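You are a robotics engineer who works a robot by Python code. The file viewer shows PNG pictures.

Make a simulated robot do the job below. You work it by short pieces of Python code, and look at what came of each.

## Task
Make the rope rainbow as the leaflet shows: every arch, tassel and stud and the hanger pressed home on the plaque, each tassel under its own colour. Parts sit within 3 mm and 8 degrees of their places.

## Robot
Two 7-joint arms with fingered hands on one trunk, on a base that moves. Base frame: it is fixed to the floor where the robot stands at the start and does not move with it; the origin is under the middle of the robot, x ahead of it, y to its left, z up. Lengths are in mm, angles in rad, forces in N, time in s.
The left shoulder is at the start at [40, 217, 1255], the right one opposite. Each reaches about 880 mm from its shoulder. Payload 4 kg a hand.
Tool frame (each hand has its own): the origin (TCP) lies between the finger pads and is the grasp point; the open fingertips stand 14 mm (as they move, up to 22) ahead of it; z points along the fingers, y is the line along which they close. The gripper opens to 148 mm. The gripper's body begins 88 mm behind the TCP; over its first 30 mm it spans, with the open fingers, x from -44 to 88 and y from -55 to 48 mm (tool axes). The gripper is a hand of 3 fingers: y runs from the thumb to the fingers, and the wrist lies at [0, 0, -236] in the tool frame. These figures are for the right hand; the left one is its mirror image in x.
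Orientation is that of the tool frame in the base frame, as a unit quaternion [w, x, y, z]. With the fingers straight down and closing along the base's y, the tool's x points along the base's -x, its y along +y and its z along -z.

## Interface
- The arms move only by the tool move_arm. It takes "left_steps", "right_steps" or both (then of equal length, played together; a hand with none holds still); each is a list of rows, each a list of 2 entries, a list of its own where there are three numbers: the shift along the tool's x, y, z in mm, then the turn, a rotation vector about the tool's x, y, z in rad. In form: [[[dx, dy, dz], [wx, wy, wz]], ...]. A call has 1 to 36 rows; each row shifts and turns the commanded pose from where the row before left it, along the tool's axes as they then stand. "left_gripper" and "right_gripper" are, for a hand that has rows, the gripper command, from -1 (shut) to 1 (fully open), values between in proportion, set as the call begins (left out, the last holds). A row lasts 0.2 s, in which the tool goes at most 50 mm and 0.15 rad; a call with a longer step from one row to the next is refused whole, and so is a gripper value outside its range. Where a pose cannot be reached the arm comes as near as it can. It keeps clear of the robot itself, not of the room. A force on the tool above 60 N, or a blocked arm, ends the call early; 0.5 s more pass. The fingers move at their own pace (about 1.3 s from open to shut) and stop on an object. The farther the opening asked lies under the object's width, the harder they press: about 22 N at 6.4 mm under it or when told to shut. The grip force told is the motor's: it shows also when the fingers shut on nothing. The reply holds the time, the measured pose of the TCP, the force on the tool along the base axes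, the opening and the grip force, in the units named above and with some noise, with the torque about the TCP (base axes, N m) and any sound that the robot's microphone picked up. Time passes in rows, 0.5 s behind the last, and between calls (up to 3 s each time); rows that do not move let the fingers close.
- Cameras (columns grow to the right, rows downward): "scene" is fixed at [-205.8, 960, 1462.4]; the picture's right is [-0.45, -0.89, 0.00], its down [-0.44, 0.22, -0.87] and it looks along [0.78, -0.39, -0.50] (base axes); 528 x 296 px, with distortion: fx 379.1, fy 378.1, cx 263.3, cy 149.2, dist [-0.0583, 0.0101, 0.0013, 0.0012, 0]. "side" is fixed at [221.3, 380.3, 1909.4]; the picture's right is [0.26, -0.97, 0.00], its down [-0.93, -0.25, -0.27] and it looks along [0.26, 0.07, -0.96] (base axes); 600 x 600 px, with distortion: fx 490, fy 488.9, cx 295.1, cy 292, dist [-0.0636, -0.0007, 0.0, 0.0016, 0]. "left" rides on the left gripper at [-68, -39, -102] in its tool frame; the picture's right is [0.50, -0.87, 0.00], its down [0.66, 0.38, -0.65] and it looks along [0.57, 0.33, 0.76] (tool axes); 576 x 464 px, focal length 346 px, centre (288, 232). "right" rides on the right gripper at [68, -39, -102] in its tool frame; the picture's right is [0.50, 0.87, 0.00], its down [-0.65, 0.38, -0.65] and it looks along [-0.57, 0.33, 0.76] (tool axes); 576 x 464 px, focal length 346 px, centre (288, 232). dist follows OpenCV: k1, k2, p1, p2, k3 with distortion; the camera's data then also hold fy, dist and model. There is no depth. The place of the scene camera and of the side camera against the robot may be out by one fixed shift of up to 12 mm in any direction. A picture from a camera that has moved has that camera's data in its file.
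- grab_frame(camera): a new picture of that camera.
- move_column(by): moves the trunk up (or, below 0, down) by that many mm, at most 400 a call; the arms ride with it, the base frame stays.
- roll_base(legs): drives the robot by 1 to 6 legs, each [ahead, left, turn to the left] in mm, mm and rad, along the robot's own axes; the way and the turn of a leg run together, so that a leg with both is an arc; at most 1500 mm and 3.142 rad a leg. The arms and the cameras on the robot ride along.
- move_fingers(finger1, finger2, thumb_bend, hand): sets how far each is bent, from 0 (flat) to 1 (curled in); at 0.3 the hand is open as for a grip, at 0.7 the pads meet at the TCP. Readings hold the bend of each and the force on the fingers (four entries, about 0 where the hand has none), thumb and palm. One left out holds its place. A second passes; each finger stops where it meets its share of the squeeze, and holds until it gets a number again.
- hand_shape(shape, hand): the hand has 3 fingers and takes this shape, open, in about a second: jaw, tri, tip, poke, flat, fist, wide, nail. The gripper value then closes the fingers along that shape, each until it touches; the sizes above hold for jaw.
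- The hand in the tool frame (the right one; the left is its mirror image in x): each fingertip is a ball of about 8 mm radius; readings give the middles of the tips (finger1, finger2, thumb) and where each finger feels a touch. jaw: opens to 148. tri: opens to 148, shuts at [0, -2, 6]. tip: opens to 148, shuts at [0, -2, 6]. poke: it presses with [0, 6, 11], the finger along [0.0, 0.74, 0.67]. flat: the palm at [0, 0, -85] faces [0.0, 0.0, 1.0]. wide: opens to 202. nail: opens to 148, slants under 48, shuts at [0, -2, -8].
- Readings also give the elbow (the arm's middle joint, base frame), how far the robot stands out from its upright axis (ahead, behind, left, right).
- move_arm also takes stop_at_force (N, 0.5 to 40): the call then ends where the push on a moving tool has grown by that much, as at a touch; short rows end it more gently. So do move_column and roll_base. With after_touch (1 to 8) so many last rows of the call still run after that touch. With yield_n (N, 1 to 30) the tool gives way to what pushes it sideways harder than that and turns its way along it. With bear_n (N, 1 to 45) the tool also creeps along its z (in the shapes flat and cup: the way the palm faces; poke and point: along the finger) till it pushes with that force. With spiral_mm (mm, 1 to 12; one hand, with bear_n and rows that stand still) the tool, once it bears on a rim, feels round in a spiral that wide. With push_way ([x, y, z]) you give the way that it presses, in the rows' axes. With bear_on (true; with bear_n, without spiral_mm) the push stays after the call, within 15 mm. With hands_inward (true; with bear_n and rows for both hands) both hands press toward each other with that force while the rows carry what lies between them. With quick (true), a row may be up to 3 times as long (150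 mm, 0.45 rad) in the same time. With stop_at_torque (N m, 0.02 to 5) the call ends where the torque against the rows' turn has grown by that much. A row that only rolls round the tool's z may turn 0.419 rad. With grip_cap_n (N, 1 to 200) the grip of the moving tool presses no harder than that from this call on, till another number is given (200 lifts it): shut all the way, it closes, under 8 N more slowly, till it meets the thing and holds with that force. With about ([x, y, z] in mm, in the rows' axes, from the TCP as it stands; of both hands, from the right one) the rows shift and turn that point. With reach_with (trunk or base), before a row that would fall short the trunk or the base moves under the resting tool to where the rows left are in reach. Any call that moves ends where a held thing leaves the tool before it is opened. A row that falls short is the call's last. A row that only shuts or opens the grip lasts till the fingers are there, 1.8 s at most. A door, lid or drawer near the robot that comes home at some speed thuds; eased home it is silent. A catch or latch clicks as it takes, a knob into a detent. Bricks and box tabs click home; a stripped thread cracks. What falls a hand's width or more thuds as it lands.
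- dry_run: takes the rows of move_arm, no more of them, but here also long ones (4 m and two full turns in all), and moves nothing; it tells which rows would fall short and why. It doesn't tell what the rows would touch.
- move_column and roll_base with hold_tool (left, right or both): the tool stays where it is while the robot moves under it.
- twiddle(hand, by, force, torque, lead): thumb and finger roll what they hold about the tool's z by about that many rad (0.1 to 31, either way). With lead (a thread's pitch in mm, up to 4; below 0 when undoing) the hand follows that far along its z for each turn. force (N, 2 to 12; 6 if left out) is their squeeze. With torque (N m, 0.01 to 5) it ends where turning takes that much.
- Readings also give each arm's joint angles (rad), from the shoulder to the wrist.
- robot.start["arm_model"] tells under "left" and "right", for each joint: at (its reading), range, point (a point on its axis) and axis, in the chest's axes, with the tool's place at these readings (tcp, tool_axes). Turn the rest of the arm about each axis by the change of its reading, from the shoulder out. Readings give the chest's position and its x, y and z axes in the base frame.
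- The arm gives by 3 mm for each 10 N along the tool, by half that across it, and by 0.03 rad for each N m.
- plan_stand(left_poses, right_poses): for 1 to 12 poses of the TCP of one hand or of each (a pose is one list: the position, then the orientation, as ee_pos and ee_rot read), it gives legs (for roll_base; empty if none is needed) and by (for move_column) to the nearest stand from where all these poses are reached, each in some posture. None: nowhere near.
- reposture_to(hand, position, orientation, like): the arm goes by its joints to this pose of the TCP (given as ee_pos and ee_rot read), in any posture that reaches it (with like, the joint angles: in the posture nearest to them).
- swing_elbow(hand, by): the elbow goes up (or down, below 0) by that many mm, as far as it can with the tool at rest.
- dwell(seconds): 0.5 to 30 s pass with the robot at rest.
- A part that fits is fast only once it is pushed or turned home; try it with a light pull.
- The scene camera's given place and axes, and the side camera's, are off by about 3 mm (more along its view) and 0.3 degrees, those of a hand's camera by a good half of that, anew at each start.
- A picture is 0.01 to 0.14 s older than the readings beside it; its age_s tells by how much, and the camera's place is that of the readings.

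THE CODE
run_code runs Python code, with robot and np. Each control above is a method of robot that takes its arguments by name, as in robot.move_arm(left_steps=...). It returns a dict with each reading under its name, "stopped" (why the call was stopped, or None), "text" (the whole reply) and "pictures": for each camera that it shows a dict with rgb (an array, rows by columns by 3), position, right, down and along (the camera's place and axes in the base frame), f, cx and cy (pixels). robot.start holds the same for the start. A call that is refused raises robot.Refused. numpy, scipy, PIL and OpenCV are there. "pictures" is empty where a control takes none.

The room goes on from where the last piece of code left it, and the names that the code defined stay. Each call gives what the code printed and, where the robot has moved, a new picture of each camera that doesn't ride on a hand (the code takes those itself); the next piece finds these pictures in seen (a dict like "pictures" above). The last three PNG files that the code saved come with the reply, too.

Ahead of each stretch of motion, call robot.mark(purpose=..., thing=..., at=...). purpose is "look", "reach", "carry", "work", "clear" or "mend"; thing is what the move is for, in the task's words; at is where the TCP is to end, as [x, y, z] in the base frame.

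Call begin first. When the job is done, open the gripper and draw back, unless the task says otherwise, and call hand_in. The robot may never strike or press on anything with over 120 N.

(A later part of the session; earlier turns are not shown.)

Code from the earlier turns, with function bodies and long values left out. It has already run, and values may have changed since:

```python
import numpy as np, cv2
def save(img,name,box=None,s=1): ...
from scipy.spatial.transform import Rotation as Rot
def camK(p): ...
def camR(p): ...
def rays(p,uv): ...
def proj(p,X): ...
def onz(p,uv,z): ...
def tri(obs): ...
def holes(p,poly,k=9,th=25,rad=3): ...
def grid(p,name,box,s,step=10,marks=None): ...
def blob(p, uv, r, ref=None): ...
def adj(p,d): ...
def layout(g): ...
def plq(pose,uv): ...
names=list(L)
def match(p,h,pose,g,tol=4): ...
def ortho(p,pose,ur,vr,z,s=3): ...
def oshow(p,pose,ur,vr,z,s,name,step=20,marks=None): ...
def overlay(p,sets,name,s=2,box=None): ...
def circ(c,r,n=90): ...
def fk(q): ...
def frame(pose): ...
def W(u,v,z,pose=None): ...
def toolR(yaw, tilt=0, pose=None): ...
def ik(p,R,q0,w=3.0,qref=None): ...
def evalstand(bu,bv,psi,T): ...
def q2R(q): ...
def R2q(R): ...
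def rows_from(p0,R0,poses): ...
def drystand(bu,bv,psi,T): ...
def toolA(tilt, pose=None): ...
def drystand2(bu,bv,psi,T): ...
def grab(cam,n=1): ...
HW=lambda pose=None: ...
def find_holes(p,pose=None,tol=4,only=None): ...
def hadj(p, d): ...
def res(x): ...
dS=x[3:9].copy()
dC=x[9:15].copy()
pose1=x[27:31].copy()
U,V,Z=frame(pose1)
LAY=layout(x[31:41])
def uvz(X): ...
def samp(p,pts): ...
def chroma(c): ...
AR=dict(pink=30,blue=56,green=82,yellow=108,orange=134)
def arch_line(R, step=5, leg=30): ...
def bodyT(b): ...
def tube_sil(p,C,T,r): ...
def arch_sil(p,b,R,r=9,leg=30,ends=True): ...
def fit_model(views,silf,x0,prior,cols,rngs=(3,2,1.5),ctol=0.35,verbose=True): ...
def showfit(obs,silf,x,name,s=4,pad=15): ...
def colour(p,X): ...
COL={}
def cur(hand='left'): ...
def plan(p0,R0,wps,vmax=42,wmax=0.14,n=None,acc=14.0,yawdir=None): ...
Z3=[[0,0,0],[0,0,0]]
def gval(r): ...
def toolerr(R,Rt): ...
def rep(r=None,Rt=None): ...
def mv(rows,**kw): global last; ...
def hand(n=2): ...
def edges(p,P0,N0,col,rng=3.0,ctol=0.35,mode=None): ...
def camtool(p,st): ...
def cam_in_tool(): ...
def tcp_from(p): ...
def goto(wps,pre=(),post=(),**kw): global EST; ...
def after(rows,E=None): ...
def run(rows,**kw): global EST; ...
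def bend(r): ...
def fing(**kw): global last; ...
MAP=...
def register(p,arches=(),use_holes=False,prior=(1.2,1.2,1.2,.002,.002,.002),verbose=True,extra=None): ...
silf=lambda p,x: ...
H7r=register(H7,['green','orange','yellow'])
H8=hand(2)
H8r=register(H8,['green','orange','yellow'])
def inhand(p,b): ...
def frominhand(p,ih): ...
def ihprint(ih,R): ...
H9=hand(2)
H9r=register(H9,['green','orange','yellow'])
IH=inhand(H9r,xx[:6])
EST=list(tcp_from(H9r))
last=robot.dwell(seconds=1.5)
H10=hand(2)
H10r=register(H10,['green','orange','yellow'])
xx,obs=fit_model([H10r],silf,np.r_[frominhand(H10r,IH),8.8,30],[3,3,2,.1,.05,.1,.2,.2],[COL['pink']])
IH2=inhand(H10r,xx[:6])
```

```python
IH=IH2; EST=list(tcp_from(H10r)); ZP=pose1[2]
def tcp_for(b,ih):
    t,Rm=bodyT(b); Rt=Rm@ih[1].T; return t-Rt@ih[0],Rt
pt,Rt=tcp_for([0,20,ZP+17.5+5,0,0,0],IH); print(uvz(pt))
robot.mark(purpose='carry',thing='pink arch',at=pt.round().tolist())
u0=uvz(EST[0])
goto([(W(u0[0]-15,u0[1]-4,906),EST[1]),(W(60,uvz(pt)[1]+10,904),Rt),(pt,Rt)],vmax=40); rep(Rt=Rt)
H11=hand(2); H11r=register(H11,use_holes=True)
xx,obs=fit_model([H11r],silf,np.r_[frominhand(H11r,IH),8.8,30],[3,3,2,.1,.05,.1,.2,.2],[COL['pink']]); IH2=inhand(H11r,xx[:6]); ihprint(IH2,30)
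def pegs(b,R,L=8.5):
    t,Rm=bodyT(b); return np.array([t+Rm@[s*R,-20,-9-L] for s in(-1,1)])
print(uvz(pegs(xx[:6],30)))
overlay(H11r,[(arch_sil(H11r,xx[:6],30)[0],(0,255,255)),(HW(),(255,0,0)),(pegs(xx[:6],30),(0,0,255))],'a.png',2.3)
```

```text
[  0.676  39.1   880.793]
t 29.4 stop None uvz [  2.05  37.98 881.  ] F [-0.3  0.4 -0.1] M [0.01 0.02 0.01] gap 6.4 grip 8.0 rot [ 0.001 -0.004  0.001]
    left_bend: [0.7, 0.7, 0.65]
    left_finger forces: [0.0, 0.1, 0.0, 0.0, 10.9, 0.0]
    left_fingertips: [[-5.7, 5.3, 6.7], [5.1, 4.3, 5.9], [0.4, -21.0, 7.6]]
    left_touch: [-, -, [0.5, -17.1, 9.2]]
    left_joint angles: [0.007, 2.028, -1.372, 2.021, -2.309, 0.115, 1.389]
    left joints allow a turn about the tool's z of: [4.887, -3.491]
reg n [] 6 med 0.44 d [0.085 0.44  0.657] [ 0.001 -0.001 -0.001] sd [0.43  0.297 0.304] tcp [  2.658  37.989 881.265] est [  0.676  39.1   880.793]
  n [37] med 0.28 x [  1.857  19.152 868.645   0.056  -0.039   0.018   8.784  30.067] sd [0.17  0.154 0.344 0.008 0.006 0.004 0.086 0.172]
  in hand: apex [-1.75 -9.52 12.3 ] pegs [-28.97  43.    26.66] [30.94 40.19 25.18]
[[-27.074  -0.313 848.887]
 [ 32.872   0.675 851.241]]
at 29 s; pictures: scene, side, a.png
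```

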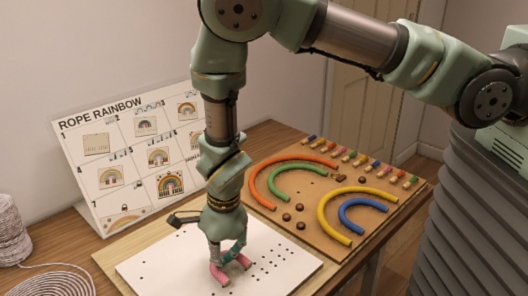

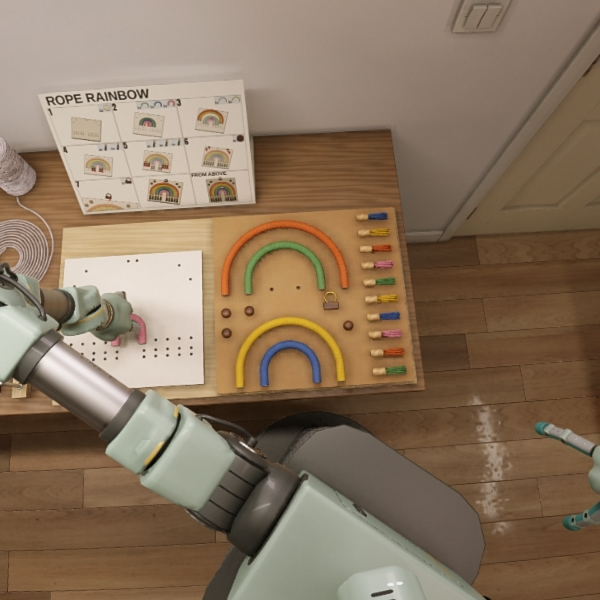

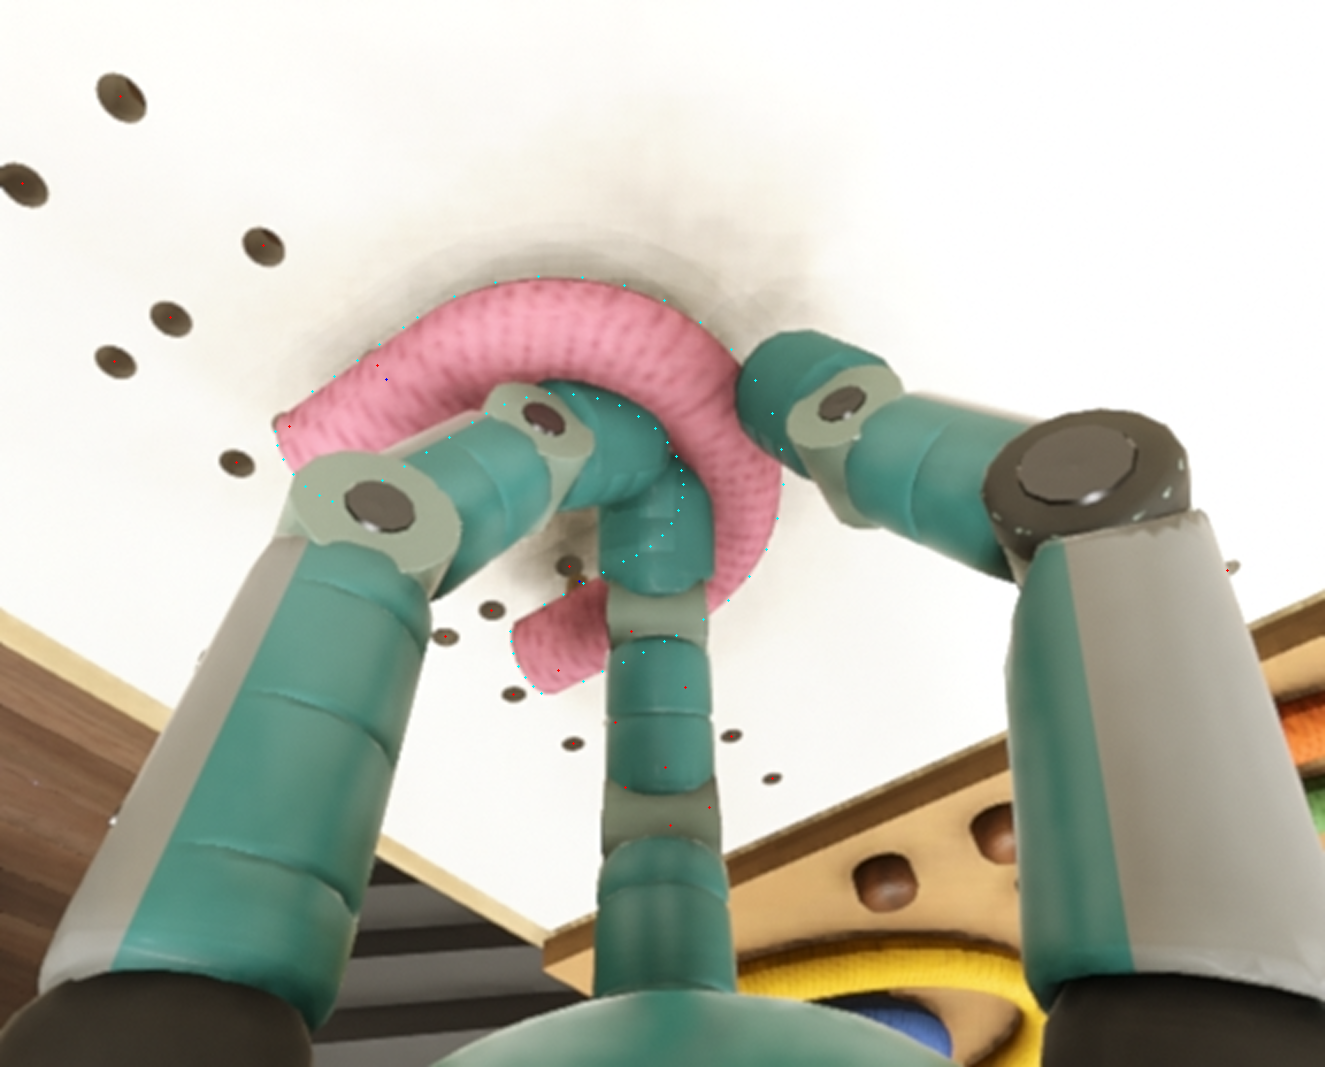

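```python
def find_holes(p,pose=None,tol=4,only=None,rad=3.4):
    g=(p['fl'] if 'fl' in p else p['rgb'].astype(float)).mean(2).astype(np.float32)
    X=HW(pose); c=(X-p['position'])@camR(p).T; uv=proj(p,X); out={}
    for n,Xi,ci,q in zip(names,X,c,uv):
        if only and n not in only: continue
        if ci[2]<30 or np.hypot(ci[0],ci[1])>1.3*ci[2]: continue
        rim=proj(p,circ(Xi,rad,25)[:-1]); cen=rim.mean(0); bias=cen-q; rim-=cen
        Cv=2*np.cov(rim.T,bias=True); w_,v_=np.linalg.eigh(Cv); ax=np.sqrt(w_)
        R=int(ax.max()+4.5); q0=cen.copy(); q=cen.copy(); ok=True
        for it in range(4):
            x0,y0=int(round(q[0])),int(round(q[1]))
            if x0-R<0 or y0-R<0 or x0+R>=g.shape[1] or y0+R>=g.shape[0]: ok=False;break
            sub=g[y0-R:y0+R+1,x0-R:x0+R+1]; yy,xx=np.mgrid[y0-R:y0+R+1,x0-R:x0+R+1]
            e=np.stack([xx-q[0],yy-q[1]],-1)@v_; m1=1.6 if ax.max()<3 else 2.0
            inner=np.linalg.norm(e/(ax+m1),axis=-1)<=1; ring=(np.linalg.norm(e/(ax+m1+1.3),axis=-1)<=1)&~inner
            bg=np.median(sub[ring]); dark=np.percentile(sub[inner],25 if ax.min()>2.5 else 0)
            if bg<100 or dark>0.75*bg: ok=False;break
            w=np.clip(((bg-sub)/(bg-dark)-0.15)/(0.6 if ax.min()>2.5 else 0.85),0,1)*inner
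            q=np.array([(xx*w).sum(),(yy*w).sum()])/w.sum()
        if ok and sub[ring].min()>0.75*bg and np.linalg.norm(q-q0)<tol: out[n]=q-bias; out_area[n]=np.sqrt(w.sum()/(np.pi*ax[0]*ax[1]))*rad
    return out
out_area={}
H11r=register(H11,use_holes=True); print(out_area)
def fixed(cam,n=3):
    p=adj(grab(cam,n),dS if cam=='side' else dC); p['sig']=0.25; return p
S11=fixed('side',4); C11=fixed('scene',4)
for p in(S11,C11):
    hm=find_holes(p); e=proj(p,plq(pose1,[LAY[n] for n in hm]))-np.array(list(hm.values())); print(len(hm),e.mean(0),e.std(0))
xx,obs=fit_model([H11r,S11,C11],silf,np.r_[xx[:6],8.8,30],[3,3,2,.1,.05,.1,.2,.2],[COL['pink']]*3); print(uvz(pegs(xx[:6],30)))
showfit(obs,silf,xx,'a.png')
grid(H11r,'b.png',(200,220,290,310),12,marks=list(proj(H11r,pegs(xx[:6],30)))+list(proj(H11r,HW())))
```

```text
reg n [] 9 med 0.18 d [-0.182  0.626  0.802] [ 0.001 -0.002 -0.001] sd [0.22  0.18  0.235] tcp [  2.407  38.154 881.426] est [  0.676  39.1   880.793]
{'L02': np.float64(3.1659355587465603), 'L10': np.float64(3.206046805450383), 'L11': np.float64(3.2029517243686905), 'L12': np.float64(3.18015844667547), 'L20': np.float64(3.224944921382284), 'R01': np.float64(3.117709246971963), 'R12': np.float64(3.1447511362101754), 'R22': np.float64(3.185229756937635), 'R40': np.float64(3.227765709226931)}
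27 [ 0.015 -0.035] [0.112 0.259]
17 [-0.009  0.005] [0.076 0.074]
  n [37, 41, 49] med 0.74 x [  1.732  19.103 868.184   0.073  -0.052   0.028   8.805  30.449] sd [0.084 0.096 0.151 0.005 0.003 0.002 0.051 0.116]
[[-26.729  -0.326 847.721]
 [ 33.166   1.221 850.909]]
at 29 s; pictures: a.png, b.png
```

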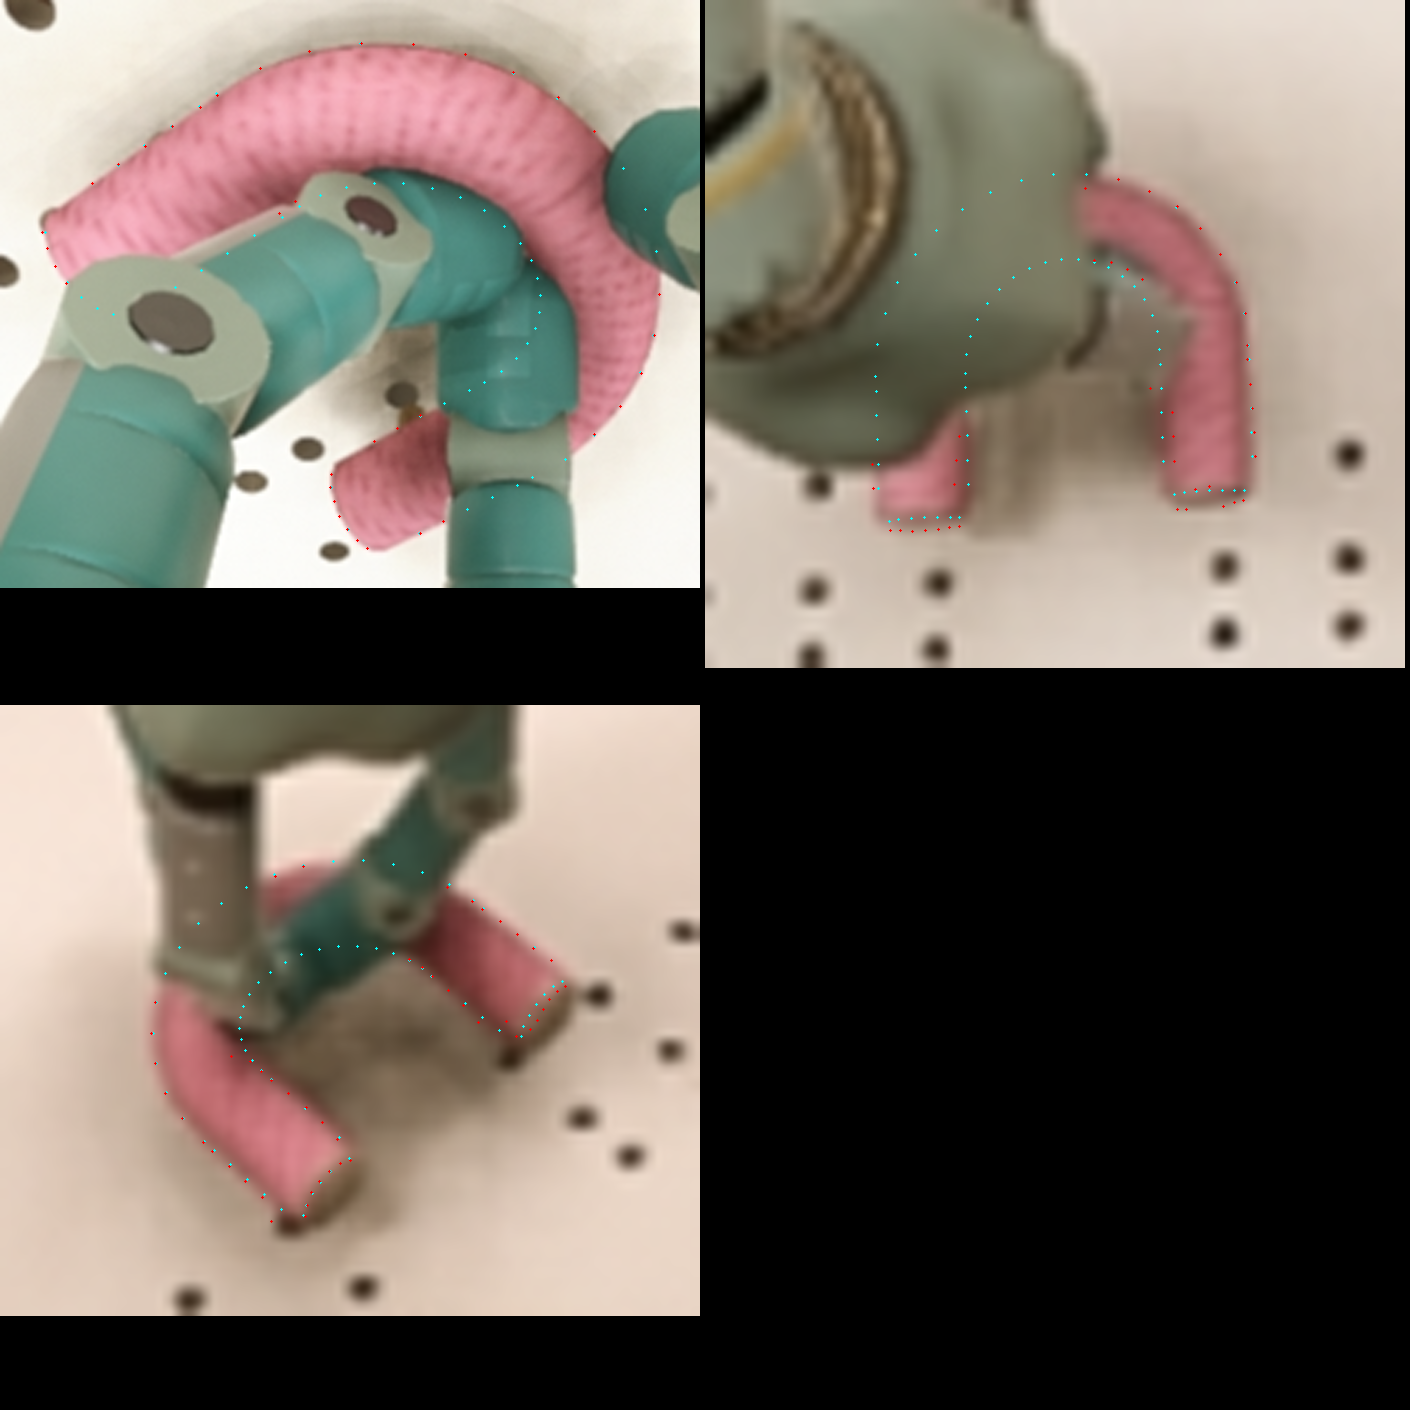

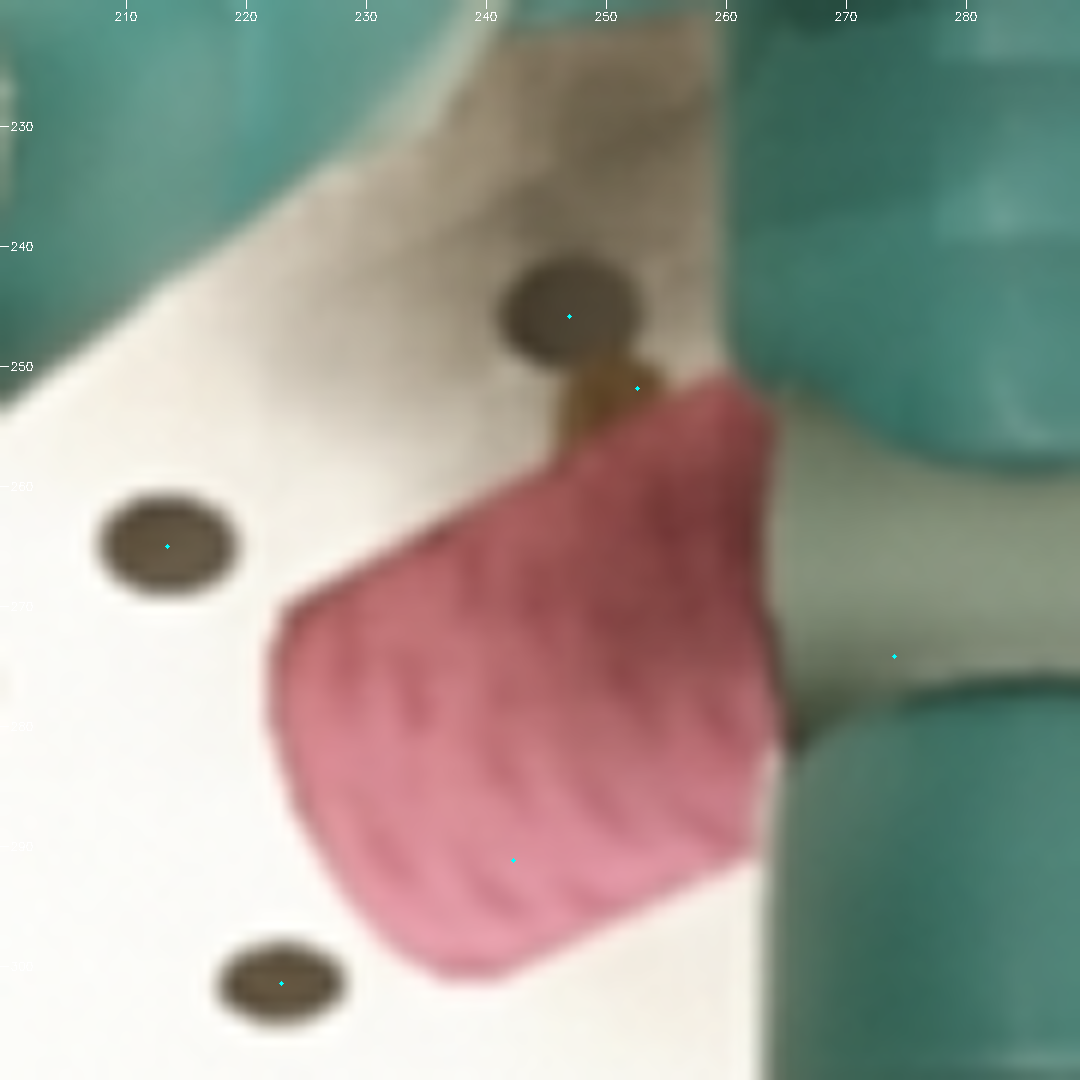

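```python
b=np.array([1.8,19.0,868.5,0.055,-0.04,0.012]); IH=inhand(H11r,b); EST=list(tcp_from(H11r))
p1,Rt=tcp_for([0,20,ZP+17.5+2.2,0,0,0],IH); p2,_=tcp_for([0,20,ZP+17.5-4.5,0,0,0],IH)
rows=plan(EST[0],EST[1],[(p1,Rt)],n=3)+[Z3]+plan(p1,Rt,[(p2,Rt)],n=4)
run(rows,stop_at_force=3); rep(Rt=Rt)
H12=hand(2); H12r=register(H12,use_holes=True)
xx,obs=fit_model([H12r],silf,np.r_[frominhand(H12r,IH),8.8,30],[3,3,2,.1,.05,.1,.2,.2],[COL['pink']]); IH2=inhand(H12r,xx[:6]); ihprint(IH,30); ihprint(IH2,30)
print(uvz(pegs(xx[:6],30)))
overlay(H12r,[(arch_sil(H12r,xx[:6],30)[0],(0,255,255)),(HW(),(255,0,0)),(pegs(xx[:6],30),(0,0,255))],'a.png',4,(90,100,400,340))
```

```text
t 31.4 stop None uvz [  1.88  40.89 871.1 ] F [-0.6 -0.1 -0.1] M [ 0.   -0.02 -0.01] gap 6.6 grip 8.1 rot [ 0.003 -0.003  0.   ]
    left_bend: [0.7, 0.7, 0.65]
    left_finger forces: [0.1, 0.0, 0.0, 0.0, 10.7, 0.1]
    left_fingertips: [[-5.7, 5.3, 6.7], [5.1, 4.3, 5.9], [0.4, -21.0, 7.6]]
    left_touch: [-, -, [-0.4, -16.6, 9.2]]
    left_joint angles: [-0.222, 2.028, -1.211, 1.99, -2.218, 0.089, 1.37]
    left joints allow a turn about the tool's z of: [5.061, -2.269]
reg n [] 11 med 0.17 d [ 0.907 -1.455  0.85 ] [ 0.001 -0.001 -0.002] sd [0.173 0.137 0.154] tcp [  0.796  39.783 872.84 ] est [  1.336  39.823 872.992]
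  n [37] med 0.45 x [ -0.6    19.967 860.894   0.02   -0.01    0.013   8.84   30.157] sd [0.153 0.173 0.325 0.009 0.006 0.005 0.088 0.174]
  in hand: apex [-1.39 -9.18 12.6 ] pegs [-28.86  43.22  26.95] [31.06 40.72 25.37]
  in hand: apex [-1.88 -9.16 12.18] pegs [-28.61  43.35  27.52] [31.28 40.11 25.6 ]
[[-30.161  -0.064 842.697]
 [ 29.831   0.698 843.316]]
at 31 s; pictures: scene, side, a.png
```

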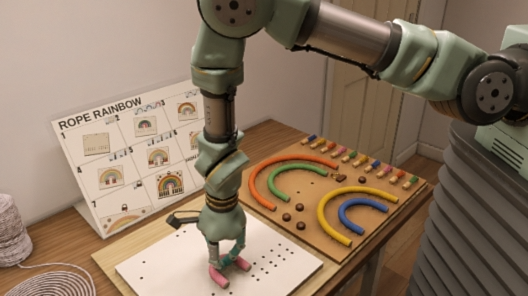

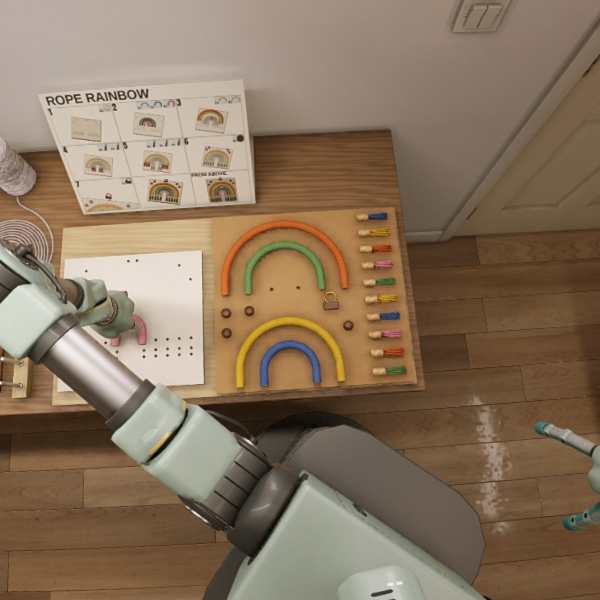

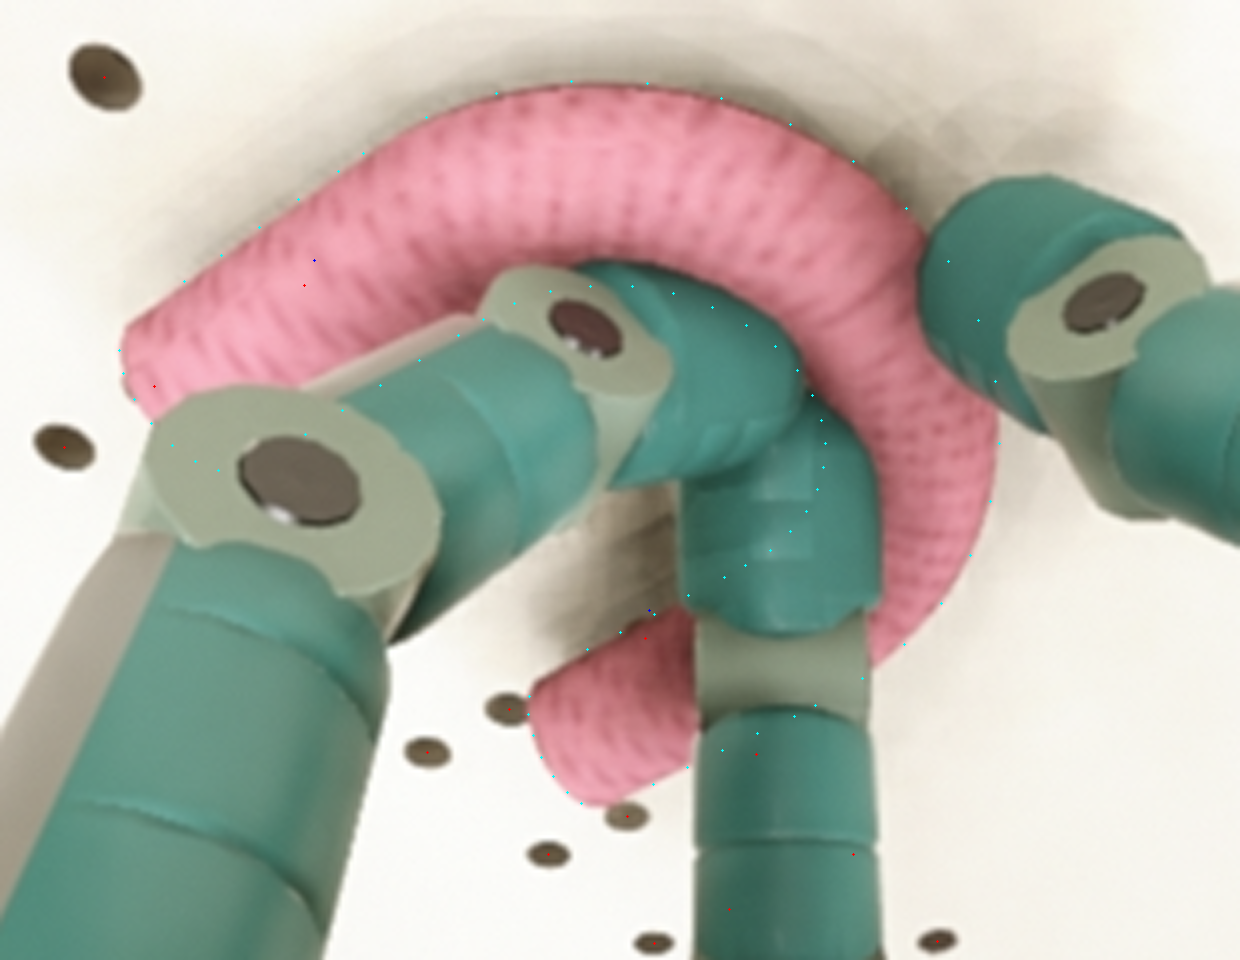

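```python
EST=list(tcp_from(H12r)); IH=IH2
goto([(EST[0]+[0,0,-5],EST[1])],n=4,stop_at_force=4); rep(Rt=Rt)
H13=hand(2); H13r=register(H13,use_holes=True)
xx,obs=fit_model([H13r],silf,np.r_[frominhand(H13r,IH),8.8,30],[3,3,2,.1,.05,.1,.2,.2],[COL['pink']]); IH2=inhand(H13r,xx[:6]); ihprint(IH2,30)
print(uvz(pegs(xx[:6],30)))
overlay(H13r,[(arch_sil(H13r,xx[:6],30)[0],(0,255,255)),(HW(),(255,0,0)),(pegs(xx[:6],30),(0,0,255))],'a.png',4,(90,100,400,340))
```

```text
t 32.9 stop stopped in row 4 (left hand): the force on the tool changed by as much as was asked; the commanded pose now lies on the row's line, as far along as the tool got uvz [  1.41  40.73 867.1 ] F [ 0.9  0.3 -2. ] M [-0.02 -0.03  0.01] gap 6.8 grip 8.1 rot [-0.002 -0.006  0.   ]
    left_bend: [0.7, 0.7, 0.65]
    left_finger forces: [0.0, 0.0, 0.1, 0.1, 10.0, 0.1]
    left_fingertips: [[-5.7, 5.3, 6.7], [5.3, 5.3, 7.3], [0.4, -21.0, 7.6]]
    left_touch: [-, -, [-0.5, -16.5, 10.8]]
    left_joint angles: [-0.218, 2.016, -1.21, 1.984, -2.218, 0.099, 1.361]
    left joints allow a turn about the tool's z of: [5.061, -2.269]
    heard: snap
    stopped in row 4 (left hand): the force on the tool changed by as much as was asked; the commanded pose now lies on the row's line, as far along as the tool got
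reg n [] 12 med 0.14 d [ 0.225 -1.065  1.767] [ 0.001  0.    -0.002] sd [0.167 0.133 0.152] tcp [  1.279  39.885 868.963] est [  1.408  40.732 867.1  ]
  n [35] med 0.25 x [ -0.049  20.311 857.512  -0.009   0.003   0.008   8.817  30.121] sd [0.153 0.171 0.333 0.007 0.006 0.004 0.087 0.172]
  in hand: apex [-1.66 -9.39 12.54] pegs [-28.89  43.34  26.09] [31.03 40.45 24.95]
[[-29.947  -0.078 840.289]
 [ 30.051   0.395 840.087]]
at 33 s; pictures: scene, side, a.png
```

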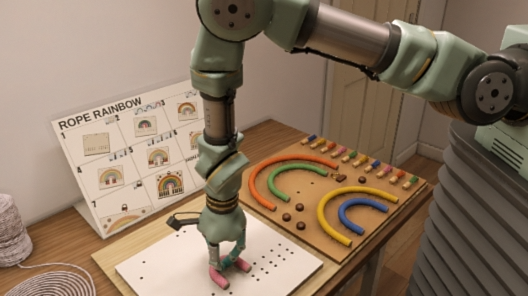

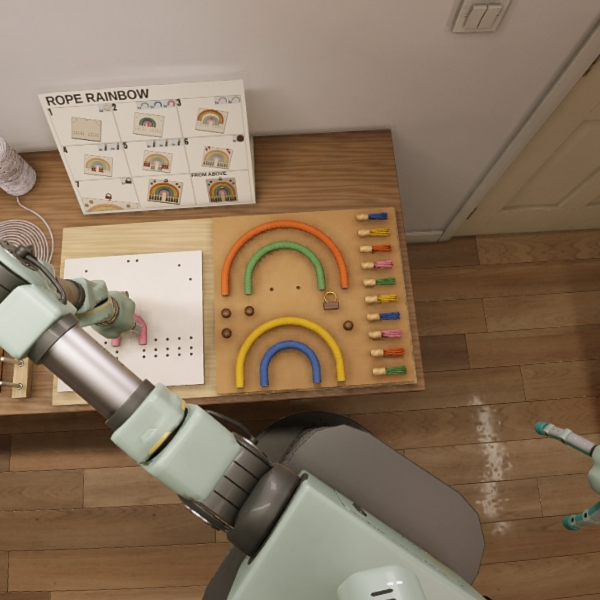

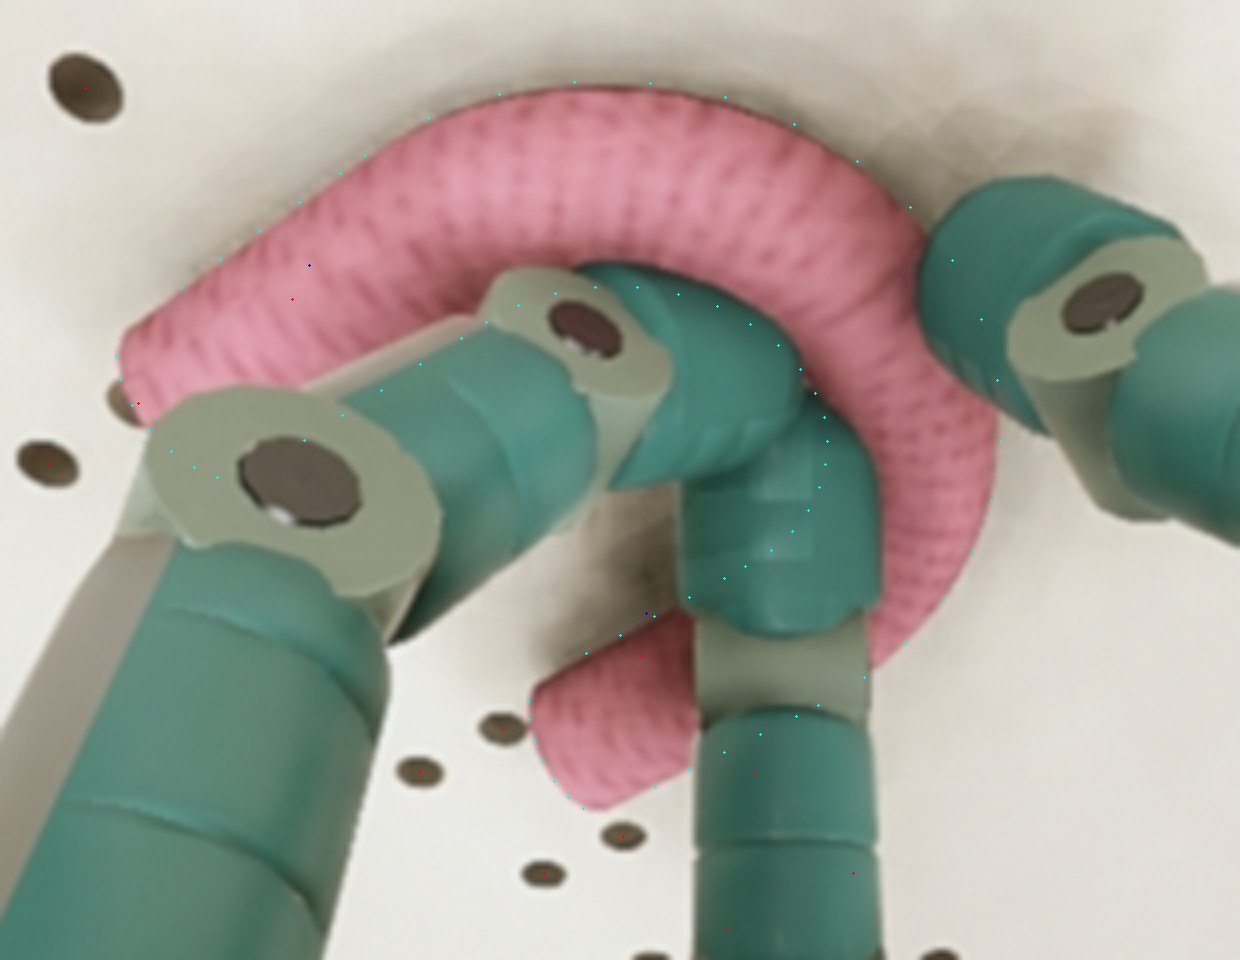

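```python
EST=list(tcp_from(H13r)); MAP['pink']=[0,20,ZP+9,0,0,0]
robot.mark(purpose='clear',thing='pink arch',at=(EST[0]+[0,0,30]).round().tolist())
fing(thumb_bend=bend(35)); rep()
FM=np.array([0,3.2,7.1])   # middle of the two shut finger tips
def at_fm(X,R): return X-R@FM,R
def arch_grasp(n,clear=1.0,dz=2.2,tilt=-4):
    R=AR[n]; b=MAP[n]; h=np.sqrt(17**2-dz**2); off=np.sqrt((R-h)**2-6.8**2)-clear
    return at_fm(W(b[0],b[1]+off,b[2]+0.3+dz),toolR(270,tilt))
pg,Rg=arch_grasp('blue'); print(uvz(pg))
robot.mark(purpose='reach',thing='blue arch',at=pg.round().tolist())
p0=EST[0]; ug=uvz(pg)
rows=plan(p0,EST[1],[(p0-3*V,EST[1])],n=1)
rows+=plan(p0-3*V,EST[1],[(p0-3*V+[0,0,26],EST[1]),(W(60,25,912),Rg),(W(ug[0]-50,ug[1]+8,912),Rg),(pg+[0,0,24],Rg)],vmax=42)
run(rows); rep(Rt=Rg)
H14=hand(2); H14r=register(H14,['blue','yellow'])
overlay(H14r,[(arch_sil(H14r,MAP[n],AR[n])[0],(0,255,255)) for n in('blue','yellow')],'a.png',2)
```

```text
t 34.3 stop None uvz [  0.09  38.43 867.9 ] F [-0.1 -4.6  1.8] M [-0.03  0.01 -0.02] gap 22.2 grip 0.1 
    left_mean force: [-2.54, -1.12, -0.53]
    left_bend: [0.71, 0.71, 0.55]
    left_finger forces: [0.0, 0.0, 0.0, 0.0, 0.0, 0.1]
    left_fingertips: [[-5.7, 0.9, 5.5], [4.4, 0.4, 5.6], [-0.9, -36.1, 6.0]]
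    left_joint angles: [-0.218, 2.016, -1.213, 1.984, -2.218, 0.099, 1.361]
[346.5   -43.765 862.859]
t 37.3 stop None uvz [347.11 -44.59 884.3 ] F [0.9 0.5 0.3] M [ 0.02 -0.01  0.02] gap 20.0 grip 0.0 rot [-0.001  0.006 -0.   ]
    left_bend: [0.71, 0.72, 0.55]
    left_finger forces: [0.1, 0.0, 0.1, 0.1, 0.0, 0.0]
    left_fingertips: [[-5.4, -1.9, 5.0], [5.7, -2.5, 4.7], [-0.9, -36.1, 6.0]]
    left_joint angles: [-1.168, 2.33, 0.325, 2.454, -2.381, 0.864, 2.115]
    left joints allow a turn about the tool's z of: [5.411, -0.873]
reg n [83, 15] 0 med 0.33 d [ 0.495 -0.467  0.69 ] [ 0.002  0.001 -0.   ] sd [0.253 0.182 0.145] tcp [346.783 -44.896 885.218] est [346.5   -43.765 886.859]
at 37 s; pictures: scene, side, a.png
```

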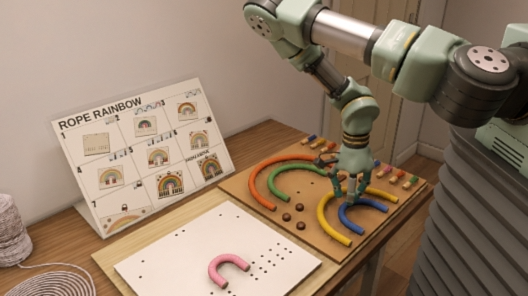

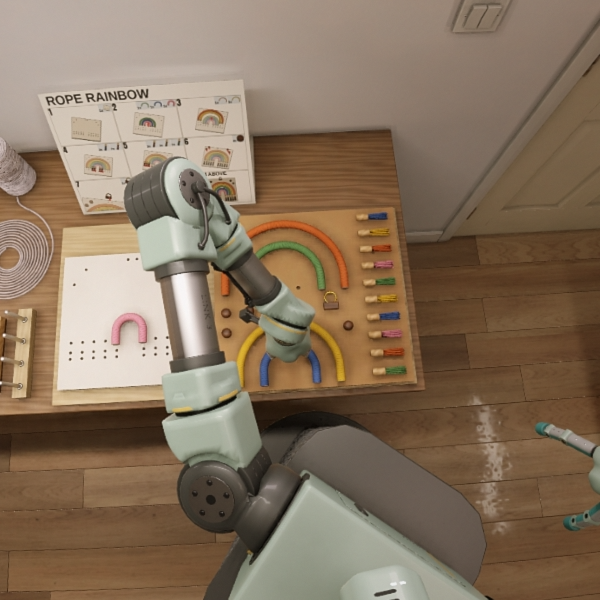

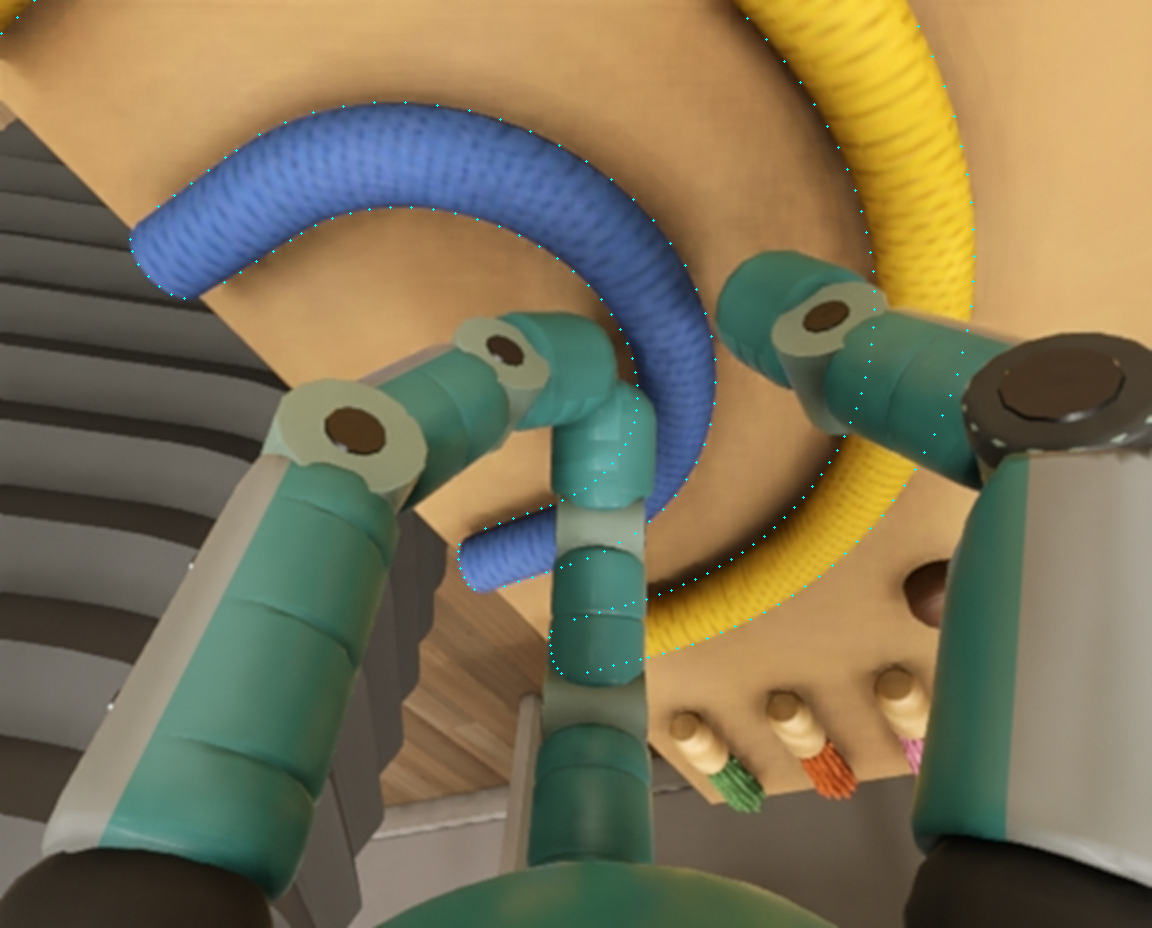

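```python
fing(finger1=0.695,finger2=0.695); rep()
print(last['left_fingertips'])
```

```text
t 38.2 stop None uvz [347.08 -44.37 884.5 ] F [ 0.6  0.2 -0.8] M [ 0.01 -0.03  0.  ] gap 26.8 grip 0.1 
    left_mean force: [0.09, 0.23, -0.07]
    left_bend: [0.69, 0.69, 0.55]
    left_finger forces: [0.1, 0.0, 0.0, 0.0, 0.1, 0.0]
    left_fingertips: [[-7.6, 5.1, 6.3], [8.5, 4.6, 5.2], [-0.9, -36.1, 6.0]]
    left_joint angles: [-1.166, 2.327, 0.323, 2.454, -2.381, 0.862, 2.114]
[[-7.6, 5.1, 6.3], [8.5, 4.6, 5.2], [-0.9, -36.1, 6.0]]
at 38 s; pictures: scene, side
```

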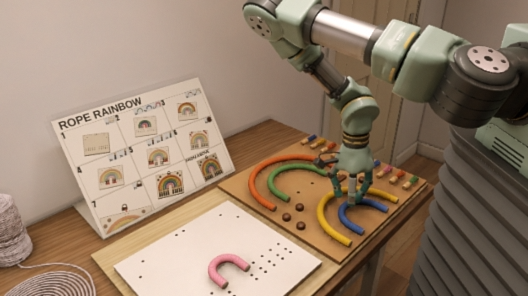

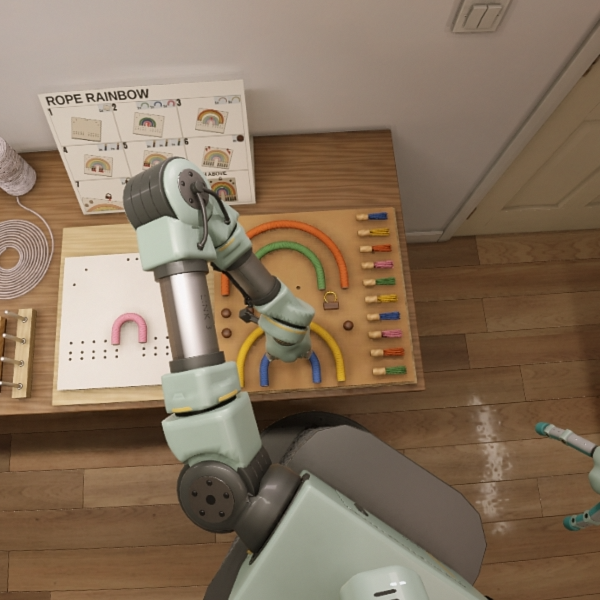

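```python
EST=list(tcp_from(H14r))
FM=np.array([0,4.8,5.8])
def arch_grasp(n,clear=0.8,dz=2.0,tilt=-2):
    R=AR[n]; b=MAP[n]; h=np.sqrt(17**2-dz**2); off=np.sqrt((R-h)**2-8**2)-clear
    return at_fm(W(b[0],b[1]+off,b[2]+0.3+dz),toolR(270,tilt))
pg,Rg=arch_grasp('blue'); print(uvz(pg))
goto([(pg,Rg)],vmax=10,stop_at_force=4); rep(Rt=Rg)
if not last['stopped']:
    run(rows_from(EST[0],EST[1],[(EST[0]+3.2*V,EST[1])])+[Z3,Z3],left_gripper=-1,grip_cap_n=9); rep(Rt=Rg)
H15=hand(2); H15r=register(H15,['yellow'])
def asil(R): return lambda p,x:arch_sil(p,x[:6],R,x[6],x[7])
APR=[3,3,2,.1,.05,.1,.2,.2]
xx,obs=fit_model([H15r],asil(56),np.r_[MAP['blue'],8.9,30],APR,[COL['blue']]); IH=inhand(H15r,xx[:6]); ihprint(IH,56)
overlay(H15r,[(arch_sil(H15r,xx[:6],56)[0],(0,255,255))],'a.png',2)
```

```text
[346.5   -42.509 861.429]
t 39.6 stop None uvz [347.18 -40.7  867.9 ] F [-0.6  0.2 -0.1] M [ 0.02 -0.01  0.  ] gap 26.9 grip 0.0 rot [-0.018 -0.006  0.001]
    left_bend: [0.69, 0.69, 0.55]
    left_finger forces: [0.1, 0.0, 0.0, 0.0, 0.1, 0.0]
    left_fingertips: [[-7.6, 5.1, 6.3], [8.5, 4.6, 5.2], [-0.9, -36.1, 6.0]]
    left_joint angles: [-1.166, 2.539, 0.127, 2.433, -2.649, 0.649, 2.548]
    left hand out of reach, approached as far as the arm can: row 3 (row 3: joint 1, 2 at its end (1 is at the shoulder); short by 4.0 mm and 0.0 rad)
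    left joints allow a turn about the tool's z of: [5.585, -0.524]
t 40.9 stop None uvz [346.5  -38.99 868.4 ] F [ 0.1 -0.3 -0.2] M [0.03 0.01 0.03] gap 11.8 grip 4.5 rot [-0.011  0.002  0.001]
    left_mean force: [-0.44, -0.13, 0.34]
    left_bend: [0.7, 0.7, 0.61]
    left_finger forces: [0.1, 0.1, 0.0, 0.1, 3.1, 0.1]
    left_fingertips: [[-5.0, 2.2, 6.9], [5.7, 2.8, 6.8], [0.1, -22.6, 6.4]]
    left_touch: [-, -, [0.4, -18.3, 9.1]]
    left_joint angles: [-1.161, 2.545, 0.124, 2.428, -2.637, 0.646, 2.539]
    left joints allow a turn about the tool's z of: [5.585, -0.524]
reg n [16] 0 med 0.25 d [ 0.338 -1.508  0.548] [-0. -0. -0.] sd [0.397 0.412 0.454] tcp [346.076 -39.168 868.494] est [346.5   -39.309 861.429]
  n [72] med 0.3 x [347.09  -83.114 853.355  -0.005   0.002  -0.003   8.902  29.929] sd [0.048 0.089 0.144 0.003 0.002 0.002 0.032 0.142]
  in hand: apex [  1.18 -12.74  14.85] pegs [-55.02  62.35  35.37] [56.97 62.64 35.44]
at 41 s; pictures: scene, side, a.png
```

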